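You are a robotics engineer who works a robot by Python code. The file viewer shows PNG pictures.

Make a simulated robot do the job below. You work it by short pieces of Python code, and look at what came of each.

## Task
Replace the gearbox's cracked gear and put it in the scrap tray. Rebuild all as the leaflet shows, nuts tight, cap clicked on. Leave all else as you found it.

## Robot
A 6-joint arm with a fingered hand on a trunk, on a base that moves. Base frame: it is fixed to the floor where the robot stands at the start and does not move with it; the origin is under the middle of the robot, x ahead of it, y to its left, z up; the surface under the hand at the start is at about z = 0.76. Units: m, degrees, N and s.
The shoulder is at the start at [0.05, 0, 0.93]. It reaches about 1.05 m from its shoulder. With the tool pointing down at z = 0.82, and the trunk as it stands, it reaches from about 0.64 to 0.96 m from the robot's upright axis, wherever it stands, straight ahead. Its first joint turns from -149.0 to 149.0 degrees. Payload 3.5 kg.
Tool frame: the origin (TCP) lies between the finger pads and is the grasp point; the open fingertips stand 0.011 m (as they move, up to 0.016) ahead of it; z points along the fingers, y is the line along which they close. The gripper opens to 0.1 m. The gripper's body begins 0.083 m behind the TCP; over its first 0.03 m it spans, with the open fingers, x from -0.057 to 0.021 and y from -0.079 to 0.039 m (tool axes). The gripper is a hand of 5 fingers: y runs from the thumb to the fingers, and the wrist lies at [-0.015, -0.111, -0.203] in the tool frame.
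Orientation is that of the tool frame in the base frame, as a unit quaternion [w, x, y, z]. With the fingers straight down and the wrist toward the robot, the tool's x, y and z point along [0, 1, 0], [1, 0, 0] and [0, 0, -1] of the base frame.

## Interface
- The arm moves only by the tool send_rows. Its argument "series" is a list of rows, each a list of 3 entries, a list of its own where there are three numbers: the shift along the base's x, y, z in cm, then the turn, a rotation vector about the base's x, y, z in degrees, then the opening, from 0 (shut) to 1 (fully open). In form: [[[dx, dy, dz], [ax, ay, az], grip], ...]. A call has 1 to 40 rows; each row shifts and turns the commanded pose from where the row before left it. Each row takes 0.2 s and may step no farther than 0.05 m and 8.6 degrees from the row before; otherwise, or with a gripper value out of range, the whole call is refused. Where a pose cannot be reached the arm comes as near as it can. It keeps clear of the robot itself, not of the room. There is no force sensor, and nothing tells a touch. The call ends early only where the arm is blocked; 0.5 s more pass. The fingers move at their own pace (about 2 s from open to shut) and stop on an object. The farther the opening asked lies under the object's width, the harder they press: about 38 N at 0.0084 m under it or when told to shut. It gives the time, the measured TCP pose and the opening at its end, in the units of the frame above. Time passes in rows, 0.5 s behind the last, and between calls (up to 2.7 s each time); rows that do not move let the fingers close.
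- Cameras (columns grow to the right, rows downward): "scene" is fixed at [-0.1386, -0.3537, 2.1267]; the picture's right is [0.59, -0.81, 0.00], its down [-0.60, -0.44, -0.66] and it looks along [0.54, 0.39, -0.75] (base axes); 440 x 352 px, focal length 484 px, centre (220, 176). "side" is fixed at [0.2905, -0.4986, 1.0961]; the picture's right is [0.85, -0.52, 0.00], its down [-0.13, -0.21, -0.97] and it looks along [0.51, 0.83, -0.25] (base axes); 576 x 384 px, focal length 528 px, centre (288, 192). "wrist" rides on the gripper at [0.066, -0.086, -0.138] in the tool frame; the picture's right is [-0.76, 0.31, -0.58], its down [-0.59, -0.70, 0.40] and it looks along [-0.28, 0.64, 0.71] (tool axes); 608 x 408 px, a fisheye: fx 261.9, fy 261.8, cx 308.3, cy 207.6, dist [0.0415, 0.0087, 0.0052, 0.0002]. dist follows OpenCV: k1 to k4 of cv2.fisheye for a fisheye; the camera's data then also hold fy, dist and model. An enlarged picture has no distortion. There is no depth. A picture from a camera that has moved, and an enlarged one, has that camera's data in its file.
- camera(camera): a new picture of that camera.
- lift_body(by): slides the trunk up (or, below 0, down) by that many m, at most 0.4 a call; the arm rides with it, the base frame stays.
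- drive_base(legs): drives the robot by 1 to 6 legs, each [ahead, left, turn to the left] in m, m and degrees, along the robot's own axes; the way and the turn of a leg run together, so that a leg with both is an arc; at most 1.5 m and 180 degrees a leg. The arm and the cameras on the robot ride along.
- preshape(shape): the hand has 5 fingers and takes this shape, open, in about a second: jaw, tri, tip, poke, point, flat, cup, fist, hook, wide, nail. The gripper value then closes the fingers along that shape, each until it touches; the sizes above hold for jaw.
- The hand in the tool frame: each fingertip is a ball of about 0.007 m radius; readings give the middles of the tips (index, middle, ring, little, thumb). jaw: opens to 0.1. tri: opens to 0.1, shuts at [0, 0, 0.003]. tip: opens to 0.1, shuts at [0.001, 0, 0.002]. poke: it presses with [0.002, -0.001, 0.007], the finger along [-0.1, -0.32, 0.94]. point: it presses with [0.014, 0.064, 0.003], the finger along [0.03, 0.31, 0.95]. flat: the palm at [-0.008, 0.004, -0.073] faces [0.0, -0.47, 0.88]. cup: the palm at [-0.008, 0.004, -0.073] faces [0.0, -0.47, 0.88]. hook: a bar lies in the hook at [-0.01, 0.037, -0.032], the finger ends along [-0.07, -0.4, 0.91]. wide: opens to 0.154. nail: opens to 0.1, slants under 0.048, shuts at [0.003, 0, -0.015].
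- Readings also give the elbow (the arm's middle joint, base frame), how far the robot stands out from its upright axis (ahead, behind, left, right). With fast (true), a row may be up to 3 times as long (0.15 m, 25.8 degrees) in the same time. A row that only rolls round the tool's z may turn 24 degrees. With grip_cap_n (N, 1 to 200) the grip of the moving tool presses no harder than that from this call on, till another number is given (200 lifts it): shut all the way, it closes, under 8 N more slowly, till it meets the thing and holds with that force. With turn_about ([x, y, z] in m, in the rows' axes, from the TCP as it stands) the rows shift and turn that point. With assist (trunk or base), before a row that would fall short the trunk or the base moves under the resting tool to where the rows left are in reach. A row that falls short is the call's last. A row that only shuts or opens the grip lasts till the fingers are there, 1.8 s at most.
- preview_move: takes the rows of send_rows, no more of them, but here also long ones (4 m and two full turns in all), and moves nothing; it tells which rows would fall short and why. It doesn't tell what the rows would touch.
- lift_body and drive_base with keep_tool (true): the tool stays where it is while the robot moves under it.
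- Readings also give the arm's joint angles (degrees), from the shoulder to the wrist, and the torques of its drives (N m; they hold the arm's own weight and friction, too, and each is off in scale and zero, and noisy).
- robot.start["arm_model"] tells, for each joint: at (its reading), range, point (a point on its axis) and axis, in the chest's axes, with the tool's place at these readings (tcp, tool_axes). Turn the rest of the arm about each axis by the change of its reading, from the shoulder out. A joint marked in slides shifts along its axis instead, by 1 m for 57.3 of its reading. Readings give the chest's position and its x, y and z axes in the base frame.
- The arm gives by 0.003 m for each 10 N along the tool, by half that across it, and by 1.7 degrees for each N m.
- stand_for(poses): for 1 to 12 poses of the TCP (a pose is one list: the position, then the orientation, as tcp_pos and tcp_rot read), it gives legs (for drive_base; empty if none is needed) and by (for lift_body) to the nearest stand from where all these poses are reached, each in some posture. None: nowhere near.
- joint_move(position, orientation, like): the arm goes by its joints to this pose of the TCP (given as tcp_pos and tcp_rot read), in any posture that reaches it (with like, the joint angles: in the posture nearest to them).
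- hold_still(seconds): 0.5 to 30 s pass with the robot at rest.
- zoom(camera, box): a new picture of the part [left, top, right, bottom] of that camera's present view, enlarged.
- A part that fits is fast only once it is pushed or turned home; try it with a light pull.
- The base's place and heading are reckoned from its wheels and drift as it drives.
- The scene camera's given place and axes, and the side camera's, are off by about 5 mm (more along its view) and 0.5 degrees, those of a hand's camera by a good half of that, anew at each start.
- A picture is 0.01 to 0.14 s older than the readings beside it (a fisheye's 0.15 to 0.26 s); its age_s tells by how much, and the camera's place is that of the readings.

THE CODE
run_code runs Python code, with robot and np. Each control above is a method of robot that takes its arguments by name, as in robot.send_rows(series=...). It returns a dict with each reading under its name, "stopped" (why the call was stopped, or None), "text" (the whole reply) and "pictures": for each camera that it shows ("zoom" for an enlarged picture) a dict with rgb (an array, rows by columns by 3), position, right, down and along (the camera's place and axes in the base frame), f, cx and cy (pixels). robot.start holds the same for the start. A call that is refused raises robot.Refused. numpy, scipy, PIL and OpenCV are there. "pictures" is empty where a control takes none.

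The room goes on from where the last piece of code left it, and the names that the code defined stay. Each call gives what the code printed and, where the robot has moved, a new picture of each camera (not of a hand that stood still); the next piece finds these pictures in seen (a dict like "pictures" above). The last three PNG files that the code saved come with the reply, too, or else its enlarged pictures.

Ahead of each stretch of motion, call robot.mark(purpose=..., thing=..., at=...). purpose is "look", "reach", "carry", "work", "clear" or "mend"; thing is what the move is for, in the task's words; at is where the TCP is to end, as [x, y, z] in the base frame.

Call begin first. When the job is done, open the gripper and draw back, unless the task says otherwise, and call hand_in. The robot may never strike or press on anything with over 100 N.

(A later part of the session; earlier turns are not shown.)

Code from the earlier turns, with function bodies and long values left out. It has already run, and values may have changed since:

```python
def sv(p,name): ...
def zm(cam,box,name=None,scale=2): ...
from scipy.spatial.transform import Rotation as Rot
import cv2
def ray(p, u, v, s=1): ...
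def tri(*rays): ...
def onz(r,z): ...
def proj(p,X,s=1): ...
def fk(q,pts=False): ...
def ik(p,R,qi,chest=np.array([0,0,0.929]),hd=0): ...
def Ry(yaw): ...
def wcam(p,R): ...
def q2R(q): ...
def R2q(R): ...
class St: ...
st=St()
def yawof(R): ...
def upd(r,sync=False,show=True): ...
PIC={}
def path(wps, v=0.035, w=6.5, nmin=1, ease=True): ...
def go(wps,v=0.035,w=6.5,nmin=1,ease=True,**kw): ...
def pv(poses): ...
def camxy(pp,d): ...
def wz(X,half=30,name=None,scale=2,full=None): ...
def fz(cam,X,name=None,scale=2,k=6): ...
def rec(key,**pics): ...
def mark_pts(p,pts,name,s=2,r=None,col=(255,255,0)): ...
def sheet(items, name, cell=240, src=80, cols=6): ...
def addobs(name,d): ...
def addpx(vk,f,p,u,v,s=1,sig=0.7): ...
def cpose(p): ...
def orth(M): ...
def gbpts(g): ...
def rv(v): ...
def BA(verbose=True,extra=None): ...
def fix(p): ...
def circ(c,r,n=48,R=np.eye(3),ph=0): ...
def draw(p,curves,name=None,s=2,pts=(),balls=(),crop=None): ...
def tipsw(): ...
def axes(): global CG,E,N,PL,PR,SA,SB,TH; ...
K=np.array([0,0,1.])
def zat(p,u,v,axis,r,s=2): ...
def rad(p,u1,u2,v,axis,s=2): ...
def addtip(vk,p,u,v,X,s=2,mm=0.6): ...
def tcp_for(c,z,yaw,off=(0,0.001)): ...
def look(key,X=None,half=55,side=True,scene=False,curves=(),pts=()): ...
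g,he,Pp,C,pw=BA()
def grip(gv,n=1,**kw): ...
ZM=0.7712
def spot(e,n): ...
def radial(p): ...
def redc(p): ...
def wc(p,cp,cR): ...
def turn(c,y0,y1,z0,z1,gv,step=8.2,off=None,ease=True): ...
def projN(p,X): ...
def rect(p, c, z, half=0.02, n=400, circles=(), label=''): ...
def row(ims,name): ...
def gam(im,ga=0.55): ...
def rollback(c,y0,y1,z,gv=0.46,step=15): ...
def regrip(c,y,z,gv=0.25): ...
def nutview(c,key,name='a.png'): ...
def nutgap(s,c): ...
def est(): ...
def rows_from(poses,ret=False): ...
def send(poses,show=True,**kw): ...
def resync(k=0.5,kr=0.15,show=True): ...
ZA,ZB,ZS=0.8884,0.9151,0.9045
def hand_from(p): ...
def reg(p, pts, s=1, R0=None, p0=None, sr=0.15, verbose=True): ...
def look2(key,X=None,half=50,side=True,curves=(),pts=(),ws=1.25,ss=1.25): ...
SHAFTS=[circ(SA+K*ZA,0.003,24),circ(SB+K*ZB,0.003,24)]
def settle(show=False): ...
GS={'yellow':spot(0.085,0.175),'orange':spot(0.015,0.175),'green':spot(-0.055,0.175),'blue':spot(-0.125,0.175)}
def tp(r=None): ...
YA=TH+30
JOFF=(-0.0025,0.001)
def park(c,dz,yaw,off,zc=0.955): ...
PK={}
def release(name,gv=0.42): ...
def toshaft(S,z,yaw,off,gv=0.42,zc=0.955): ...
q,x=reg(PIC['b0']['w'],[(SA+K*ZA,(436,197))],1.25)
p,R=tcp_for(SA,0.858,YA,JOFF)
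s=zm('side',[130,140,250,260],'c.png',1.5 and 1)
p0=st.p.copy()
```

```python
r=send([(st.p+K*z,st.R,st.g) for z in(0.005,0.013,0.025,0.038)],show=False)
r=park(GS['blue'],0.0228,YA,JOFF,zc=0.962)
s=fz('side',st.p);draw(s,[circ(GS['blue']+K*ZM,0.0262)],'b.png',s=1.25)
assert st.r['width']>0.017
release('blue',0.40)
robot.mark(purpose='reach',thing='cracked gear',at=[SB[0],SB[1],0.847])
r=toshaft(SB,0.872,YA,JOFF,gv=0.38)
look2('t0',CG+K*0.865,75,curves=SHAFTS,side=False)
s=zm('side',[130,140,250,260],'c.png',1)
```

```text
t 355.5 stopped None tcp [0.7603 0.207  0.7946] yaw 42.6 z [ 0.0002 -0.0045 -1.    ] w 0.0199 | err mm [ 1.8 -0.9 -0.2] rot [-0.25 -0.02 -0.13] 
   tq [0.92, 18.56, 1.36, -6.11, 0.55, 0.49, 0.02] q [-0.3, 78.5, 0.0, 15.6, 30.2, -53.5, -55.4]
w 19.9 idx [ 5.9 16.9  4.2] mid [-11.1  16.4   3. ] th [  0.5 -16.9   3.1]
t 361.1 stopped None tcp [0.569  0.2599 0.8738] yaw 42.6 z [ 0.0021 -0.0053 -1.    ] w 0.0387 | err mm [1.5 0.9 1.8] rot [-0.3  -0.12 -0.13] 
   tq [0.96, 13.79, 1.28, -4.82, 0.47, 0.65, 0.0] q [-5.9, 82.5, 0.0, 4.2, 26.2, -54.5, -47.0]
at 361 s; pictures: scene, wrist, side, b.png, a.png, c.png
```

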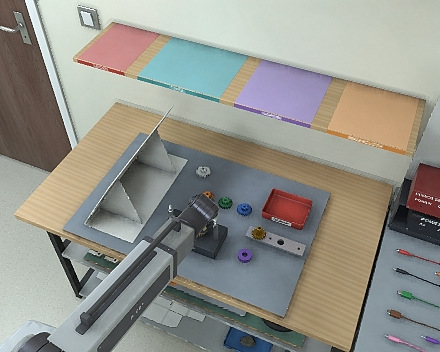

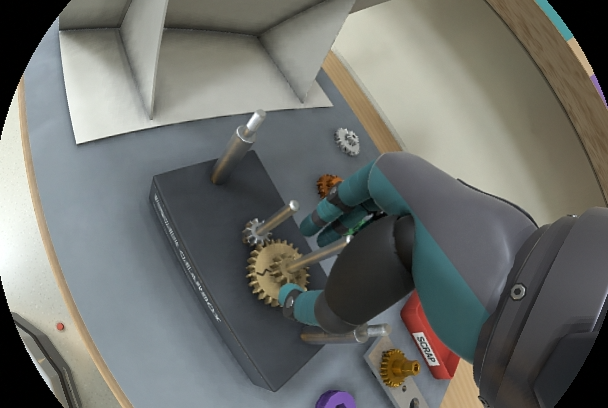

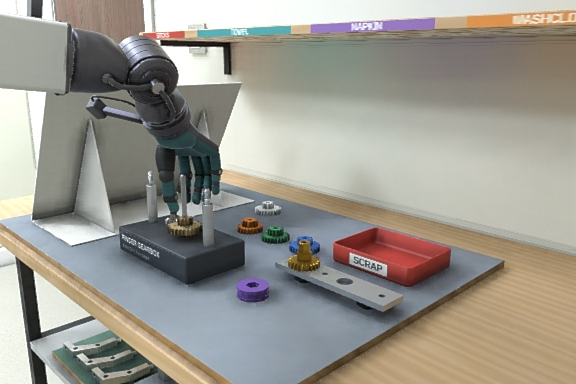

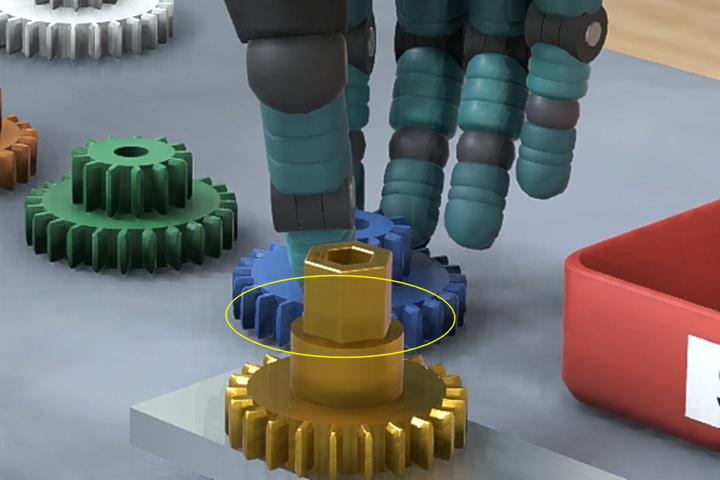

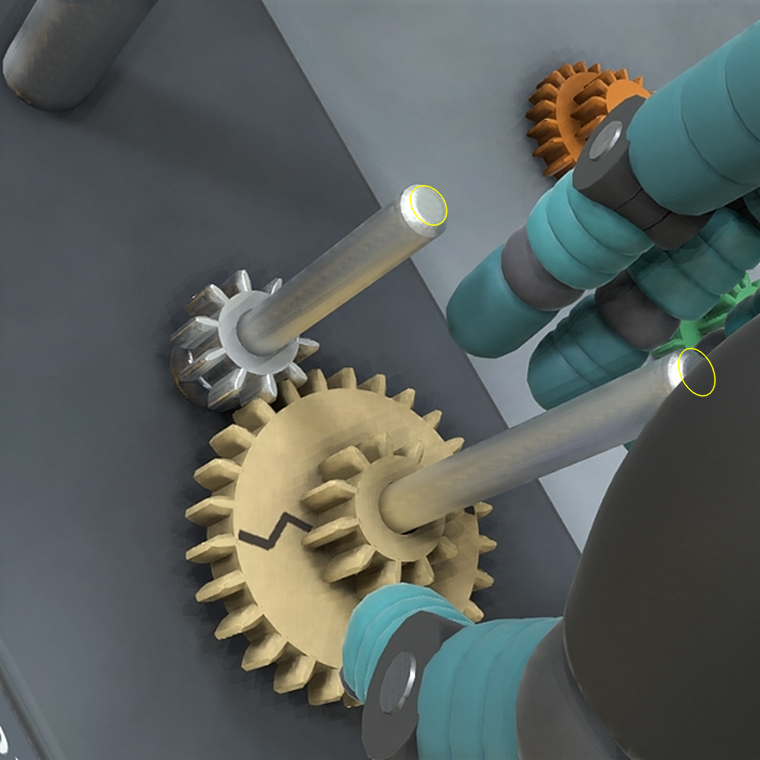

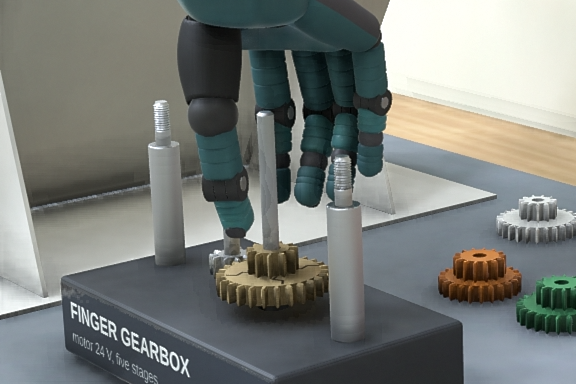

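```python
q,x=reg(PIC['t0']['w'],[(SA+K*ZA,(427,208))],1.25)
PIC['t0']['q']=q
qs=wc(PK['orange']['w'],PK['orange']['p'],PK['orange']['R'])
row([rect(q,SA,0.834,0.016,450,circles=[0.0108],label='grey'),rect(q,SB,0.834,0.031,450,circles=[0.0275],label='tan wheel'),rect(q,SB,0.846,0.016,450,circles=[0.0126],label='tan pinion')],'c.png')
st.p=st.p+np.array([x[0],x[1],0])*0.8
p,R=tcp_for(SB,0.847,YA,JOFF)
r=send(path([(p,R,0.38)],v=0.008),show=True)
r=grip(0.26,show=False);r=grip(0.165,grip_cap_n=12,show=False);print(tp(),st.r['joint torques'])
TG=dict(p=st.p.copy(),R=st.R.copy())
s=zm('side',[130,140,250,260],'b.png',1)
look2('t_g',CG+K*0.85,65,curves=SHAFTS,side=False)
```

```text
hand - cmd mm [0.35 0.41 0.07] rot [ 0.  0. -0.] res [ 0. -0.]
t 362.6 stopped None tcp [0.5686 0.2589 0.8475] yaw 42.6 z [ 0.0021 -0.0053 -1.    ] w 0.0387 | err mm [ 1.1 -0.1  0.5] rot [-0.3  -0.12 -0.13] 
   tq [1.2, 13.18, 1.31, -5.72, 0.53, 0.73, -0.03] q [-5.8, 79.9, 0.0, 4.4, 27.1, -52.1, -48.6]
w 20.4 idx [ 6.2 17.4  4.1] mid [-10.2  15.9   3.3] th [  0.5 -16.    1.4] [0.46, 12.52, 1.23, -5.66, 0.54, 0.51, -0.01]
at 364 s; pictures: scene, wrist, side, c.png, b.png, a.png
```

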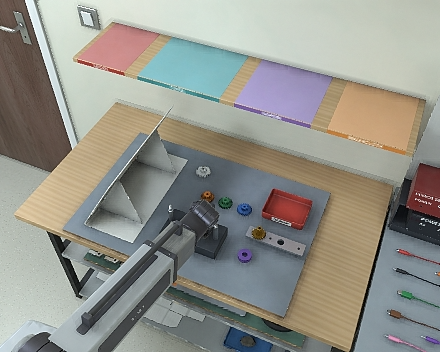

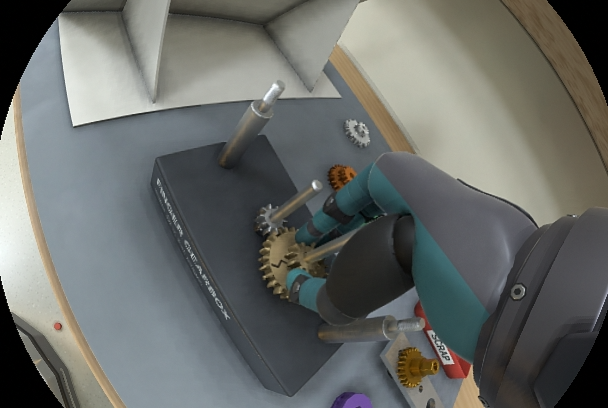

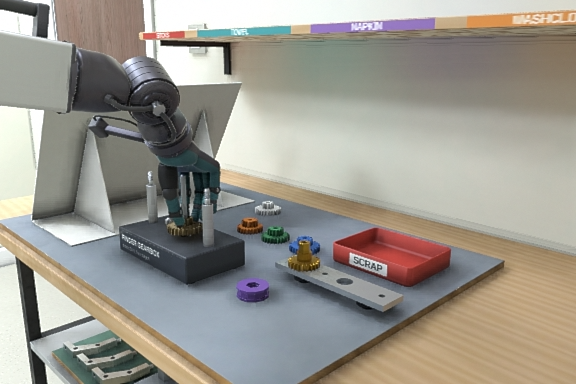

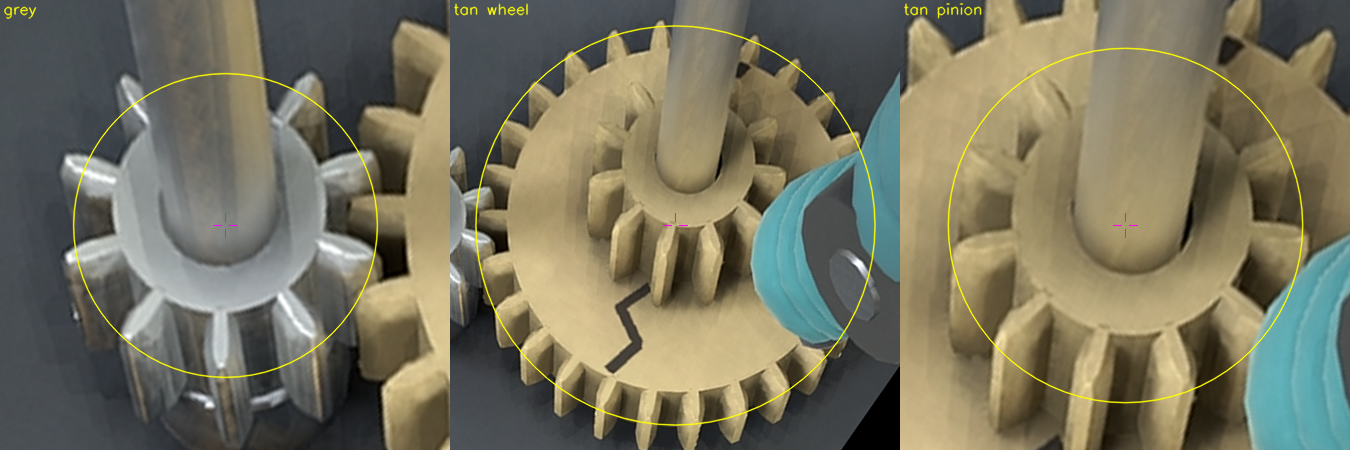

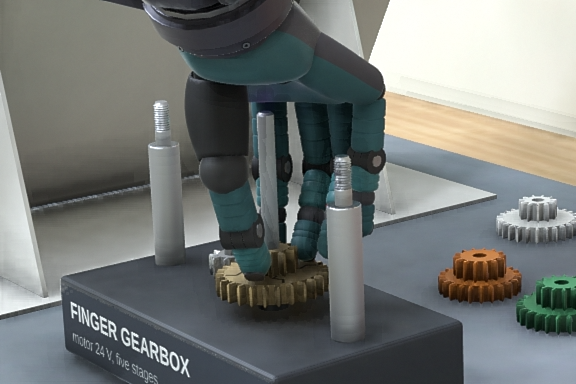

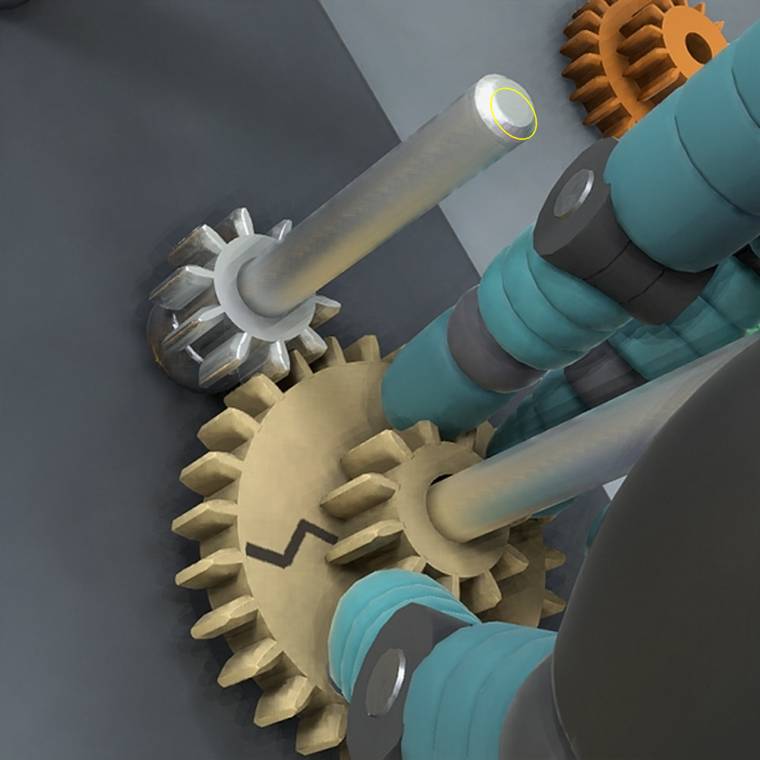

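```python
TRAY=np.array([0.787,0.069,0])+N*0.052
robot.mark(purpose='carry',thing='cracked gear',at=list(TRAY+K*0.799))
p0=st.p.copy()
r=send([(p0+K*z,st.R,st.g) for z in(0.002,0.006,0.012,0.022,0.036,0.052,0.068,0.082,0.094,0.104,0.108)]);print(tp())
look2('t_up',st.p-K*0.012,55,curves=SHAFTS,ss=1.25)
p,R=tcp_for(TRAY,ZM+0.003+0.023+0.001,TH,JOFF);gv=st.g;a=st.p.copy();d=p-a;d[2]=0
ps=path([(a+d*0.15+K*0.004,Ry(38),gv),(a+d*0.6+K*0.0,Ry(22),gv),(p-d*0.02+K*0.07,R,gv),(p+K*0.025,R,gv),(p+K*0.005,R,gv),(p,R,gv)],v=0.035)
pv(ps)
```

```text
t 367.1 stopped None tcp [0.5693 0.2594 0.956 ] yaw 42.6 z [ 0.0021 -0.0053 -1.    ] w 0.0182 | err mm [1.8 0.4 1. ] rot [-0.3  -0.12 -0.13] 
   tq [1.28, 13.17, 1.36, -0.87, 0.54, 0.72, -0.02] q [-5.7, 91.1, 0.0, 3.9, 24.0, -62.3, -42.9]
w 18.2 idx [ 5.7 15.5  4.4] mid [-10.2  15.9   3.3] th [  0.5 -17.5   2.8]
every row is in reach
fingertips at the last pose, as now bent (base frame): [[0.852, 0.091, 0.794], [0.855, 0.075, 0.795], [0.854, 0.057, 0.798], [0.859, 0.043, 0.809], [0.82, 0.079, 0.795]]
at 367 s; pictures: scene, wrist, side, a.png, b.png
```

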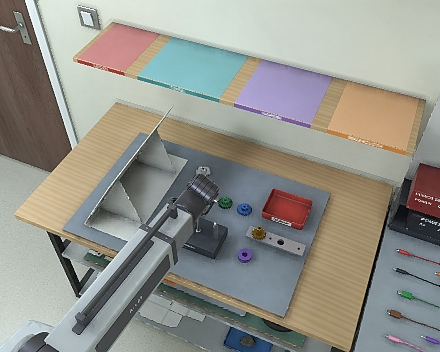

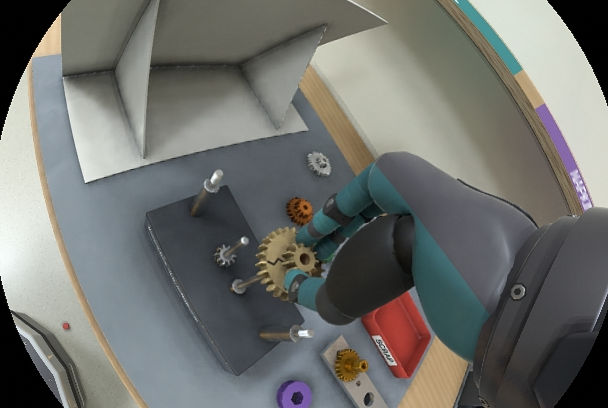

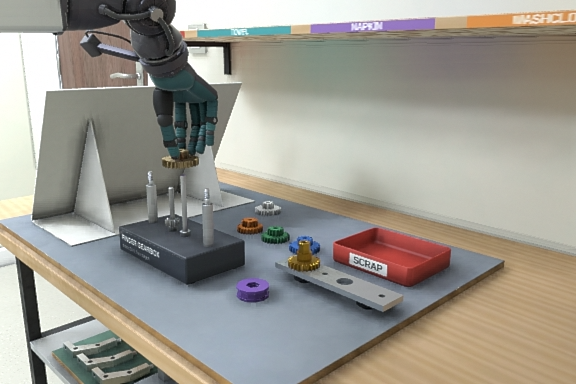

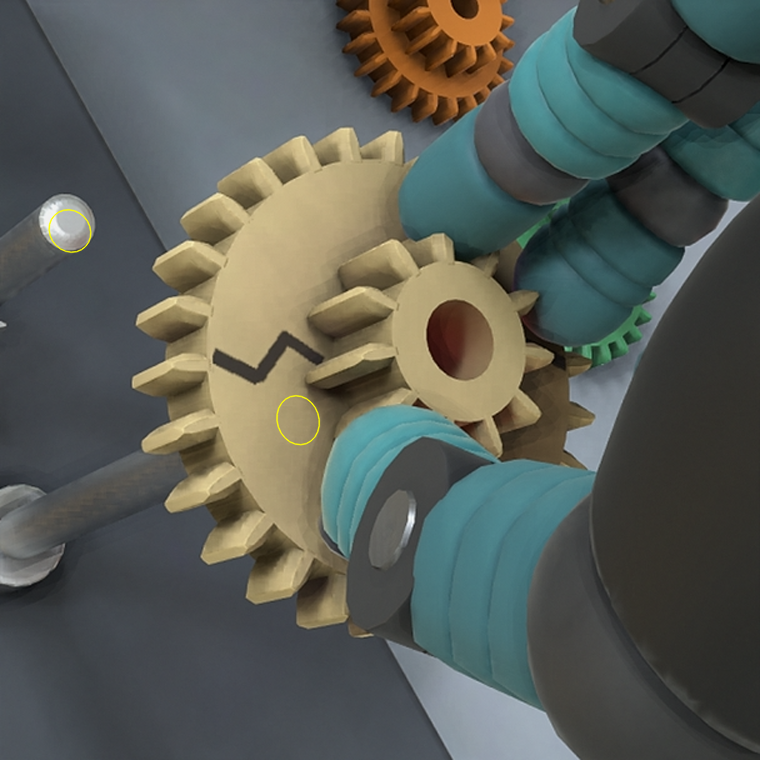

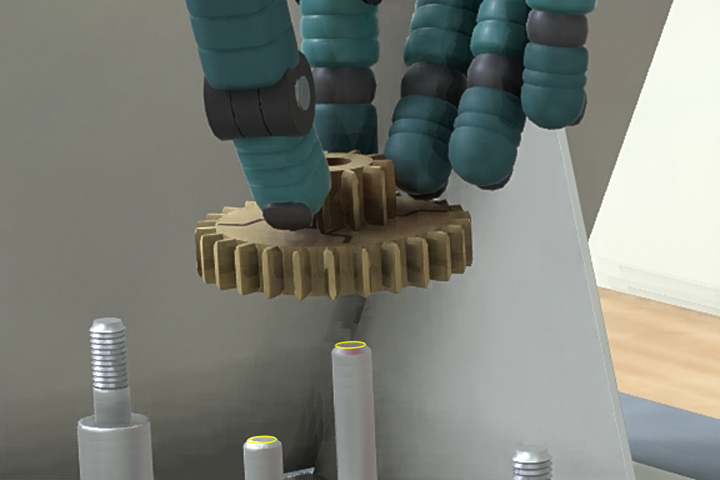

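```python
p,R=tcp_for(TRAY,ZM+0.003+0.0265+0.0005,TH,JOFF);gv=st.g;a=st.p.copy();d=p-a;d[2]=0
ps=path([(a+d*0.15-K*0.002,Ry(38),gv),(a+d*0.6-K*0.04,Ry(22),gv),(p-d*0.02+K*0.06,R,gv),(p+K*0.025,R,gv),(p+K*0.005,R,gv),(p,R,gv)],v=0.035)
r=send(ps);print(tp())
look2('t_dn',st.p-K*0.012,65,ss=1.0,ws=1.0)
```

```text
t 370.4 stopped None tcp [0.839  0.0813 0.8008] yaw 12.8 z [-0.0012 -0.0016 -1.    ] w 0.0164 | err mm [ 2.8 -1.3 -0.4] rot [-0.09  0.07  0.08] 
   tq [0.96, 19.59, 1.15, -5.99, 0.27, 0.96, 0.02] q [5.4, 79.6, 0.0, 18.3, 15.5, -45.4, -25.9]
w 16.4 idx [ 5.7 15.5  4.4] mid [-11.   14.1   3.9] th [  0.  -17.1   3.3]
at 370 s; pictures: scene, wrist, side, a.png, b.png
```

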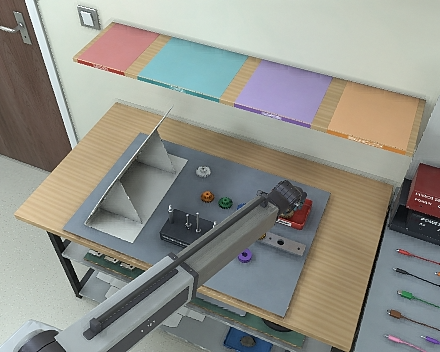

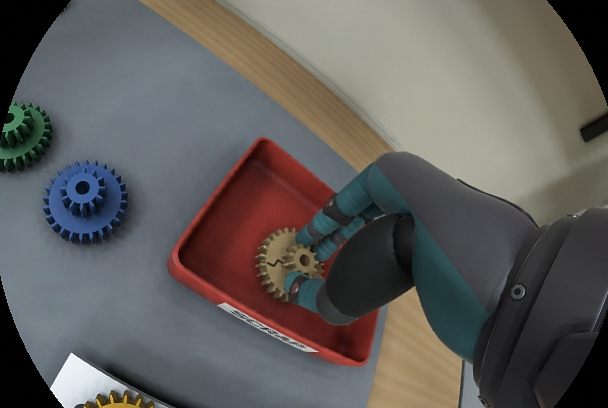

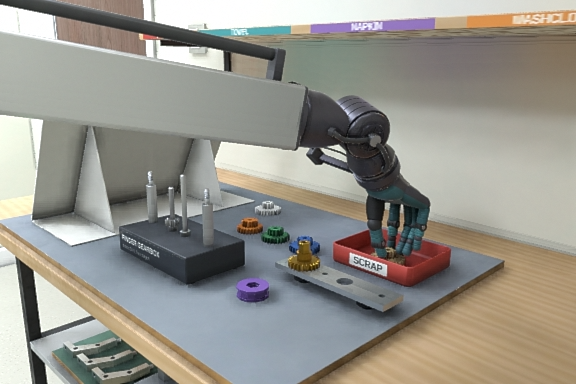

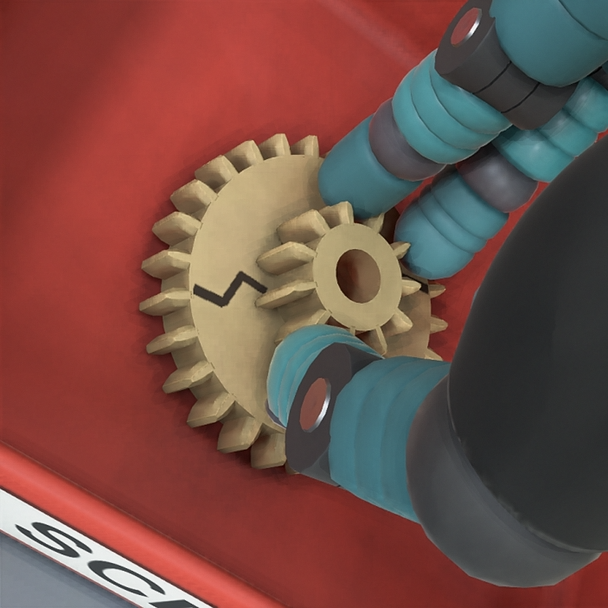

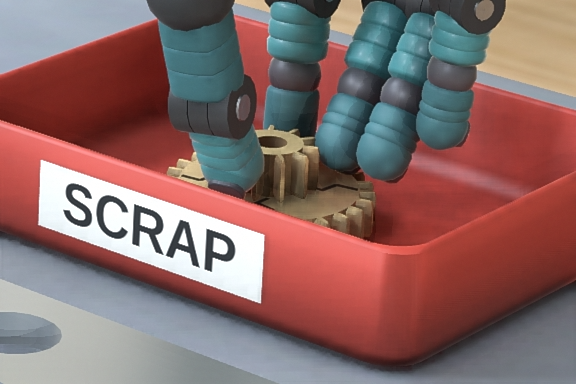

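```python
robot.mark(purpose='clear',thing='cracked gear',at=list(st.p+K*0.06))
r=send([(st.p-K*0.0005,st.R,0.28),(st.p-K*0.0005,st.R,0.38)],show=False)
SP=Pp['spare'].copy();SP[2]=0
print(st.r['chest position'],radial(SP))
for dz in(0,-0.06,-0.10,-0.14):
    for z in(0.794,0.83,0.93):
        p,R=tcp_for(SP,z,radial(SP)-1,JOFF);qq,e=ik(p,R,st.q,np.array(st.r['chest position'])+K*dz,0.15);print(dz,z,qq.round(2),round(e,4))
p,R=tcp_for(SP,0.794,radial(SP)-1,JOFF)
print(robot.preview_move(series=rows_from([(st.p+K*0.1,st.R,0.4),(p+K*0.1,R,0.4),(p,R,0.4)]))['text'])
print(robot.stand_for(poses=[list(p)+R2q(R)])['text'])
```

```text
[-0.0975, 0.1186, 1.147] 18.846127945072624
0 0.794 [-19.23  79.     0.    19.    -1.7  -39.33   2.64] 0.0541
0 0.83 [-19.21  81.77   0.    19.    -1.44 -43.54   2.29] 0.0244
0 0.93 [-19.2   89.01   0.    18.84  -1.18 -52.     1.91] 0.0
-0.06 0.794 [-19.2   83.57   0.    19.    -1.32 -46.07   2.12] 0.0098
-0.06 0.83 [-19.2   86.19   0.    18.94  -1.22 -49.17   1.98] 0.0
-0.06 0.93 [-19.2   93.26   0.    18.91  -1.12 -56.25   1.8 ] 0.0
-0.1 0.794 [-19.2   86.47   0.    18.92  -1.22 -49.45   1.97] 0.0
-0.1 0.83 [-19.2   89.01   0.    18.84  -1.18 -52.     1.91] 0.0
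-0.1 0.93 [-19.2   96.04   0.    19.    -1.1  -58.67   1.78] 0.0067
-0.14 0.794 [-19.2   89.3    0.    18.84  -1.17 -52.28   1.9 ] 0.0
-0.14 0.83 [-19.2   91.85   0.    18.85  -1.13 -54.83   1.84] 0.0
-0.14 0.93 [-19.21  98.71   0.    19.    -1.12 -60.23   1.82] 0.0283
would fall short: row 3 (row 3: joint 3 at its end (1 is at the shoulder); short by 0.038 m and 0.0 degrees; the last pose is in reach with the trunk moved by -0.05 m; with assist the robot looks for a place from which the rows are in reach)
fingertips at the last pose, as now bent (base frame): [[0.841, 0.448, 0.79], [0.847, 0.431, 0.79], [0.852, 0.415, 0.794], [0.858, 0.402, 0.806], [0.793, 0.425, 0.791]]
legs: [[0.15, 0.15, 0.0]]
by: 0.0
at 373 s; pictures: scene, wrist, side
```

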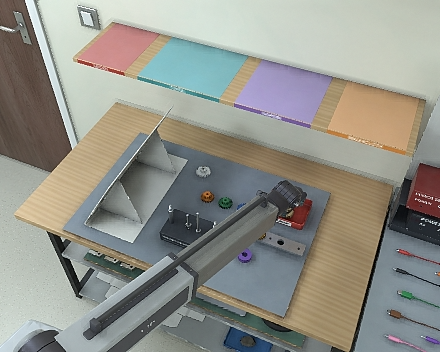

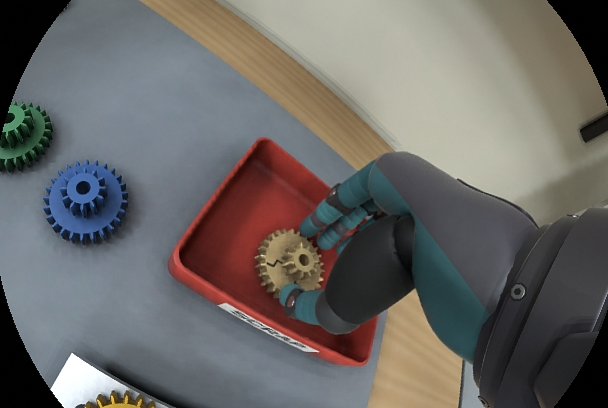

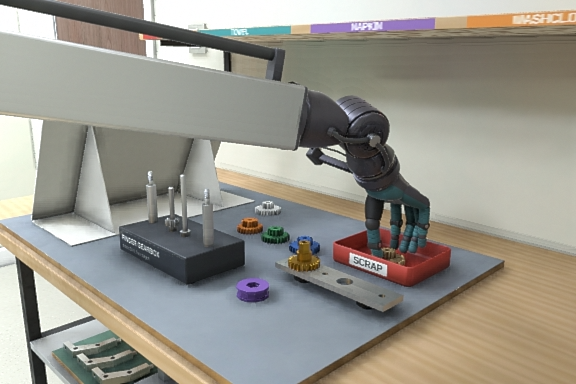

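```python
YS=18.0
RT=rv(np.radians(-1.0)*np.array([-np.sin(np.radians(YS)),np.cos(np.radians(YS)),0]))@Ry(YS)
print(RT[:,2])
def tcpR(c,z,R,off): return np.array([c[0],c[1],z])-R@np.array([off[0],off[1],0])
p=tcpR(SP,0.93,RT,JOFF);a=st.p.copy()
robot.mark(purpose='reach',thing='spare gear',at=[p[0],p[1],0.794])
ps=path([(a+K*0.05,st.R,0.38),(a+K*0.105+(p-a)*[0.15,0.15,0],st.R,0.38),(p-(p-a)*[0.3,0.3,0],RT,0.38),(p,RT,0.38)],v=0.042)
pv(ps);r=send(ps,show=False);settle(True);e0=st.mp-st.p;c0=np.array(st.r['chest position'])
r=robot.lift_body(by=-0.11);st.p=st.p-K*0.11;upd(r);settle(True);print(c0,st.r['chest position'],est()[0]-st.p)
look2('s0',SP+K*0.79,50,curves=[circ(SP+K*0.7932,0.0042)],ss=1.25)
```

```text
[ 0.0166  0.0054 -0.9998]
every row is in reach
fingertips at the last pose, as now bent (base frame): [[0.841, 0.448, 0.927], [0.847, 0.431, 0.927], [0.852, 0.415, 0.931], [0.858, 0.403, 0.943], [0.793, 0.425, 0.927]]
t 376.1 stopped None tcp [0.8204 0.4349 0.9308] yaw 18.0 z [ 0.0123  0.0034 -0.9999] w 0.0342 | err mm [3.  0.3 0.8] rot [-0.11  0.25 -0.02] 
   tq [1.01, 19.95, 1.24, -2.11, 0.11, 1.02, 0.0] q [-19.3, 88.9, 0.0, 18.9, -0.7, -51.1, 1.4]
t 377.9 stopped None tcp [0.8192 0.4345 0.823 ] yaw 18.0 z [ 0.0123  0.0034 -0.9999] w 0.0342 | err mm [ 1.8 -0.1  3. ] rot [-0.11  0.25 -0.02] 
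   tq [1.04, 19.69, 1.26, -1.9, 0.12, 1.16, -0.01] q [-19.2, 88.8, 0.0, 18.8, -0.7, -51.0, 1.4]
t 378.4 stopped None tcp [0.8192 0.4346 0.8227] yaw 18.0 z [ 0.0123  0.0034 -0.9999] w 0.0342 | err mm [ 1.8 -0.   2.7] rot [-0.11  0.25 -0.02] 
   tq [1.12, 19.73, 1.06, -2.23, 0.07, 1.03, -0.01] q [-19.2, 88.8, 0.0, 18.8, -0.7, -51.0, 1.4]
[-0.0982  0.1203  1.1485] [-0.0979, 0.1215, 1.0394] [ 0.002  -0.0004  0.0012]
at 378 s; pictures: scene, wrist, side, a.png, b.png
```

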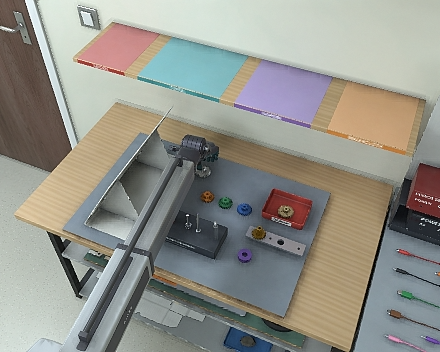

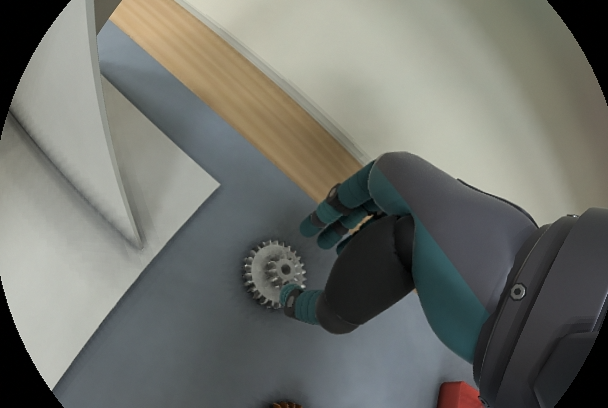

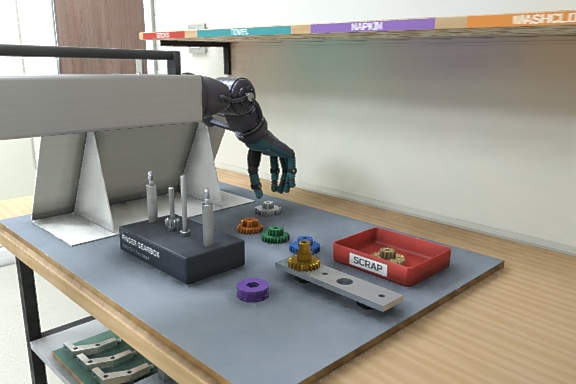

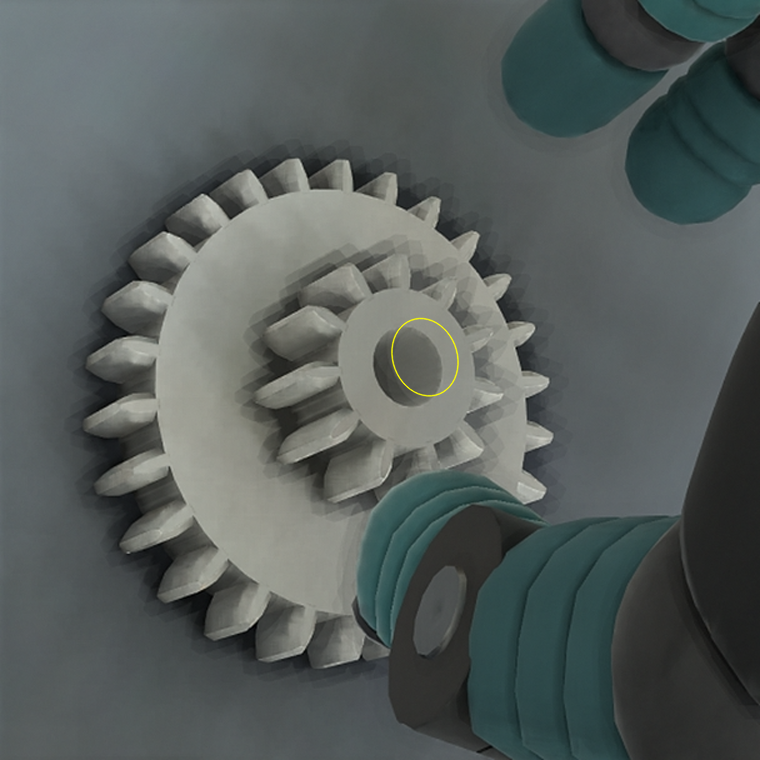

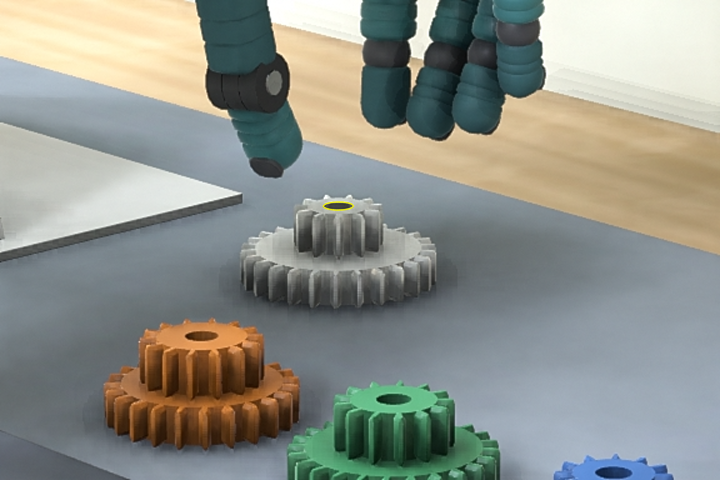

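```python
st.p=st.p+K*0.0012
q,x=reg(PIC['s0']['w'],[(SP+K*0.7932,(408,366))],1.25)
PIC['s0']['q']=q
st.p=st.p+np.array([x[0],x[1],0])*0.9
p=tcpR(SP,0.7937,RT,JOFF)
ps=path([(p+K*0.014,RT,0.38),(p,RT,0.38)],v=0.008);pv(ps)
r=send(ps,show=False);settle(True)
look2('s1',SP+K*0.785,50,curves=[circ(SP+K*0.7932,0.0042)],ss=1.25)
```

```text
hand - cmd mm [ 1.51 -0.37  0.17] rot [-0. -0.  0.] res [ 0.1 -0. ]
every row is in reach
fingertips at the last pose, as now bent (base frame): [[0.841, 0.448, 0.79], [0.847, 0.432, 0.79], [0.852, 0.416, 0.794], [0.858, 0.403, 0.807], [0.793, 0.425, 0.791]]
t 380.3 stopped None tcp [0.8197 0.4358 0.7936] yaw 18.0 z [ 0.0123  0.0034 -0.9999] w 0.0342 | err mm [ 2.4  1.2 -0.1] rot [-0.11  0.25 -0.02] 
   tq [1.06, 19.88, 1.3, -2.56, 0.09, 1.04, -0.02] q [-19.4, 86.8, 0.0, 18.9, -0.9, -49.0, 1.6]
at 380 s; pictures: scene, wrist, side, a.png, b.png
```

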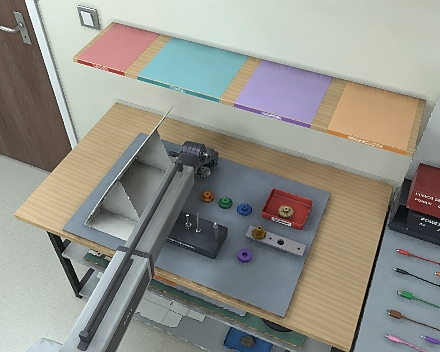

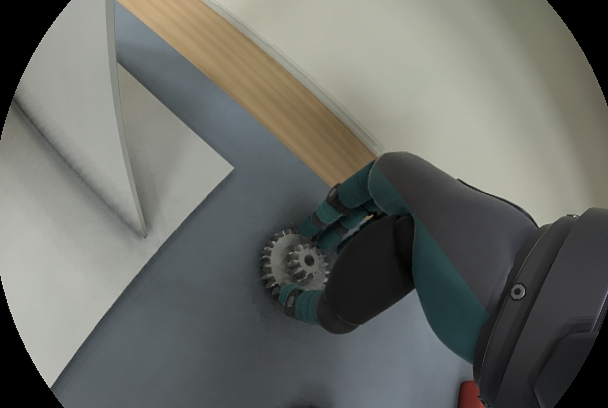

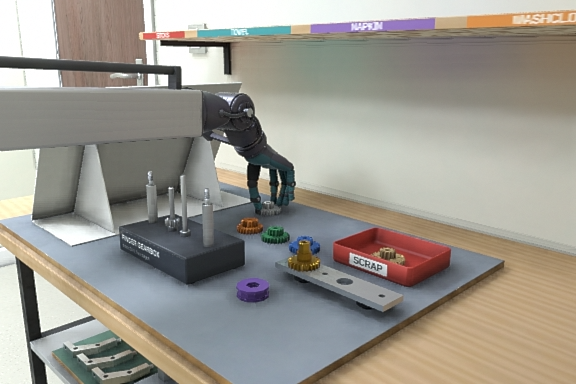

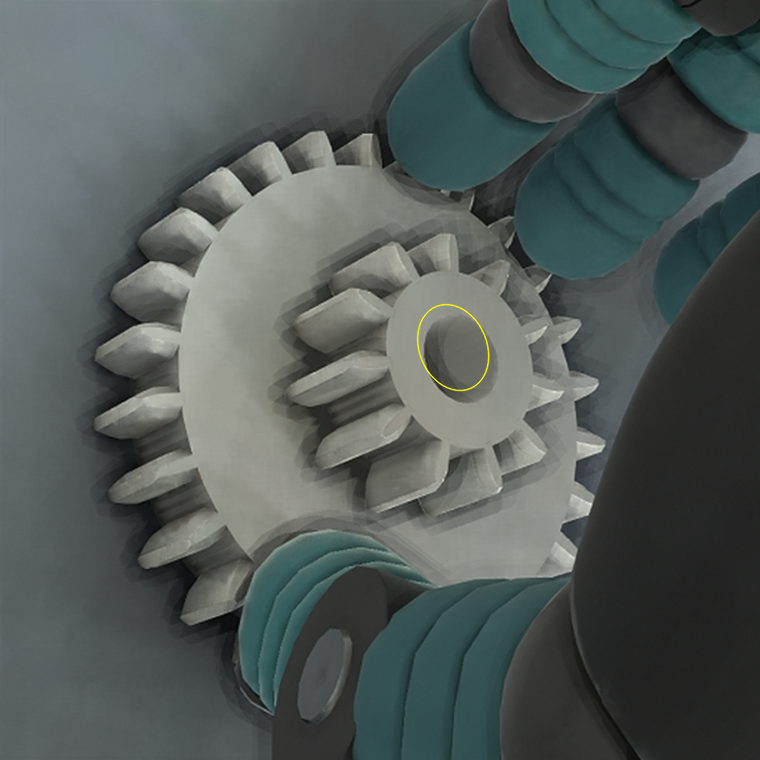

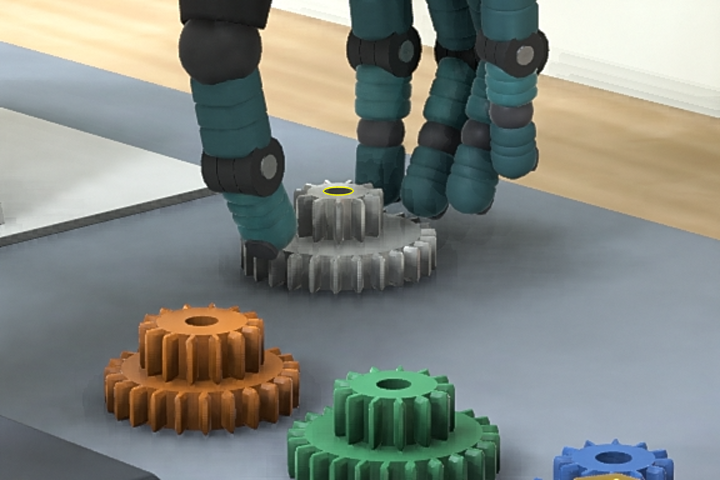

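```python
q,x=reg(PIC['s1']['w'],[(SP+K*0.7932,(460,359))],1.25)
PIC['s1']['q']=q
st.p=st.p+np.array([x[0],x[1],0])
p=tcpR(SP,0.7944,RT,JOFF)
r=send([(p,RT,0.34),(p,RT,0.26)],show=False);settle()
r=grip(0.155,grip_cap_n=14,show=False);settle(True);print(tp())
rec('s_g',w=wz(SP+K*0.785,50),s=fz('side',SP+K*0.785))
robot.mark(purpose='carry',thing='spare gear',at=[SB[0],SB[1],0.847])
r=send([(st.p+K*z,st.R,st.g) for z in(0.002,0.006,0.012,0.02)],show=False);settle(True);print(tp())
draw(wc(PIC['s_g']['w'],PIC['s_g']['cp'],PIC['s_g']['cR']),[circ(SP+K*0.7932,0.0042)],'c.png',s=1.0)
look2('s_up',st.p-K*0.01,50,ss=1.5)
```

```text
hand - cmd mm [ 0.32  1.29 -0.02] rot [0. 0. 0.] res [-0. -0.]
t 383.2 stopped None tcp [0.8198 0.434  0.7942] yaw 18.0 z [ 0.0123  0.0034 -0.9999] w 0.0203 | err mm [ 2.5 -0.7 -0.2] rot [-0.11  0.25 -0.02] 
   tq [1.29, 19.55, 1.36, -2.49, 0.07, 0.88, 0.0] q [-19.3, 86.8, 0.0, 18.9, -0.8, -49.0, 1.4]
w 20.3 idx [ 6.4 17.4  4.7] mid [-12.2  16.5   3.3] th [ -0.1 -15.7   1.7]
t 385.5 stopped None tcp [0.8187 0.4333 0.8133] yaw 18.0 z [ 0.0123  0.0034 -0.9999] w 0.0185 | err mm [ 1.4 -1.4 -1.1] rot [-0.11  0.25 -0.02] 
   tq [1.12, 20.28, 0.98, -2.35, 0.1, 1.05, 0.01] q [-19.2, 88.3, 0.0, 18.7, -0.7, -50.5, 1.3]
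w 18.5 idx [ 5.6 14.7  4.3] mid [-10.5  16.8   2.5] th [ -0.1 -16.2   2.2]
at 386 s; pictures: scene, wrist, side, c.png, a.png, b.png
```

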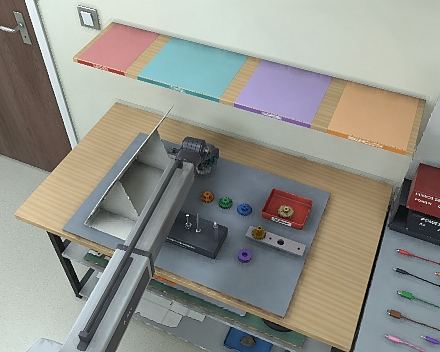

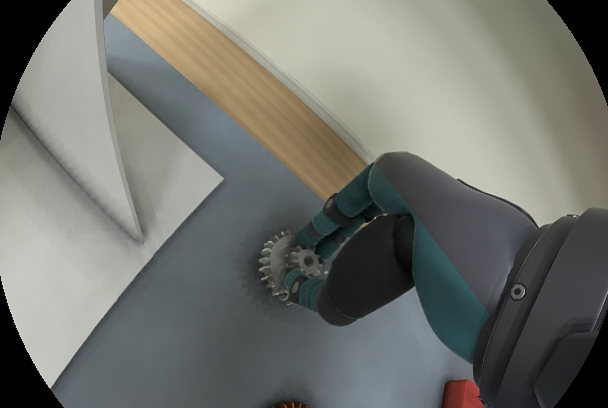

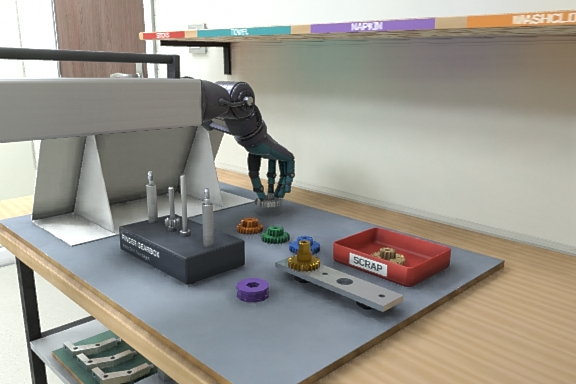

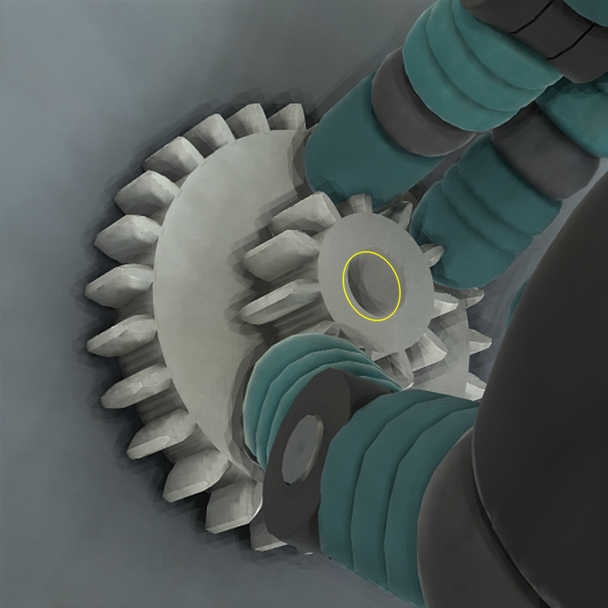

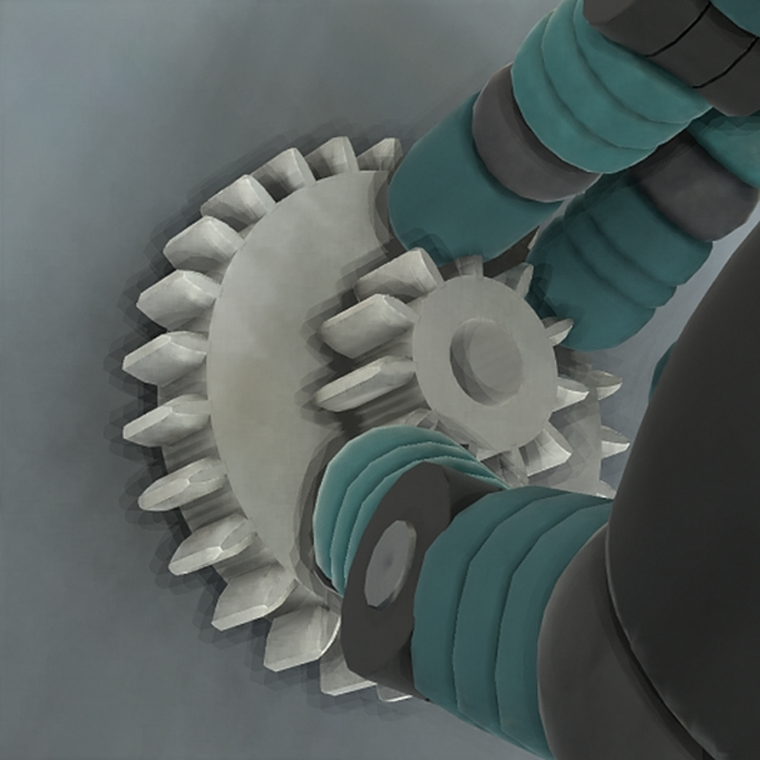

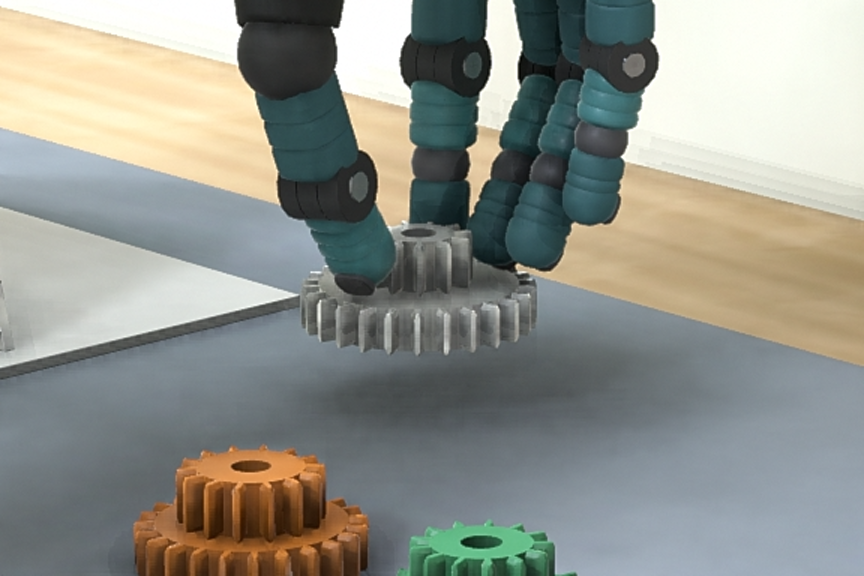

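```python
def spokes(im,half,n,ph,r0,r1,c=(0,0),col=(255,0,255)):
    # angles measured from +N (up), anticlockwise seen from above (toward +E = left)
    im=im.copy();N_=im.shape[0];k=N_/2/half;h=N_/2
    for i in range(n):
        a=np.radians(ph+360*i/n);P_=[(int((h-k*(c[0]+r*np.sin(a)))*16),int((h-k*(c[1]+r*np.cos(a)))*16)) for r in(r0,r1)]
        cv2.line(im,P_[0],P_[1],col,1,cv2.LINE_AA,4)
    return im
q1=PIC['s1']['q']
d=PIC['s_up'];q2=fix(wc(d['w'],d['cp'],d['cR']));c2=d['cp']+d['cR']@[-0.0025,0.001,0]
row([rect(q1,SP,0.7812,0.031,620,circles=[0.0235],label='on mat'),rect(q2,c2,0.7812+0.020,0.031,620,circles=[0.0235],label='in hand')],'a.png')
```

```text
at 386 s; pictures: a.png
```

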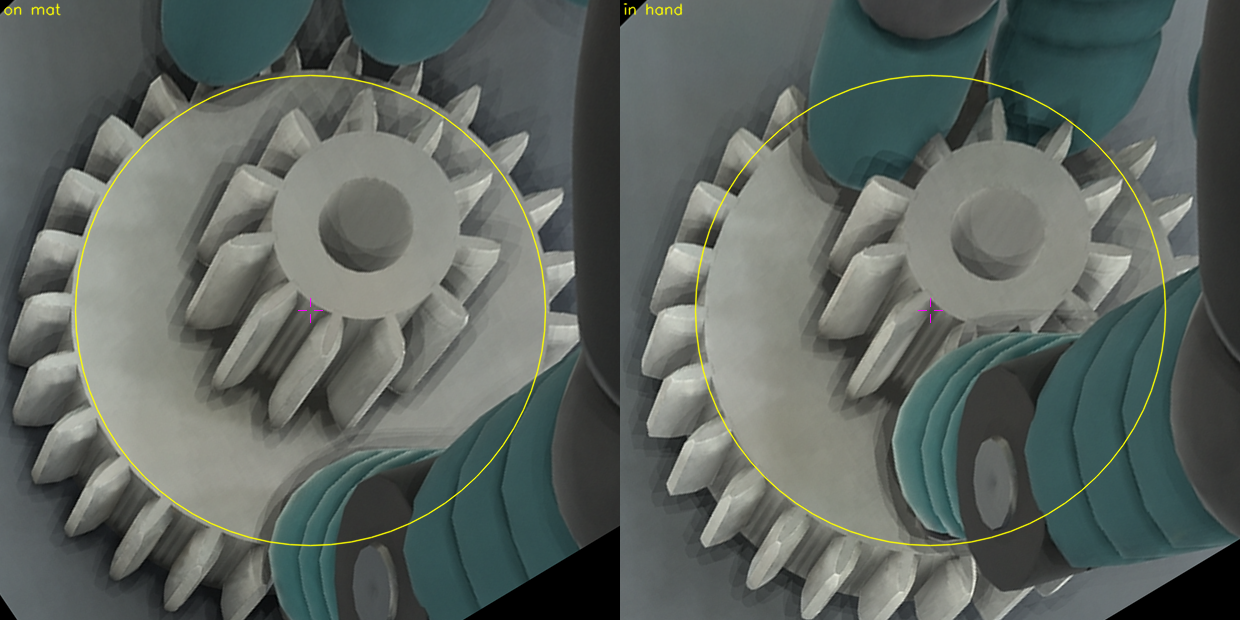

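```python
r=robot.lift_body(by=0.11);st.p=st.p+K*(0.11-0.0012);upd(r)
YW=33.4
RW=Rot.from_euler('z',YW-YS,degrees=True).as_matrix()@RT
OFFW=(-0.0032,0.0003)
p=tcpR(SB,0.9435,RW,OFFW);a=st.p.copy();d=p-a;d[2]=0;gv=st.g
w1=a+d*0.3;w1[2]=0.95;w2=a+d*0.8;w2[2]=0.96
ps=path([(w1,RT,gv),(w2,RW,gv),(p+K*0.007,RW,gv),(p,RW,gv)],v=0.032)
r=send(ps,show=False);settle();settle(True);print(tp(),est()[0]-st.p)
look2('w0',SB+K*0.905+E*0.008,62,curves=SHAFTS,ss=2,ws=1.6)
```

```text
t 387.4 stopped None tcp [0.8169 0.4332 0.9251] yaw 18.0 z [ 0.0123  0.0034 -0.9999] w 0.0185 | err mm [-0.4 -1.5  1.9] rot [-0.11  0.25 -0.02] 
   tq [1.02, 20.45, 1.23, -2.42, 0.09, 0.98, 0.02] q [-19.2, 88.3, 0.0, 18.7, -0.7, -50.5, 1.4]
t 391.3 stopped None tcp [0.5678 0.2594 0.9457] yaw 33.4 z [ 0.0164  0.0093 -0.9998] w 0.0182 | err mm [-0.  -1.   2.2] rot [-0.01 -0.1  -0.02] 
   tq [0.79, 13.36, 1.11, -1.86, 0.47, 0.87, 0.01] q [-7.0, 89.6, 0.0, 3.1, 19.5, -56.3, -32.6]
w 18.2 idx [ 6.9 13.7  3.2] mid [-11.1  16.9   2.3] th [  1.1 -15.5   1.4] [ 0.0001 -0.0012  0.002 ]
at 391 s; pictures: scene, wrist, side, a.png, b.png
```

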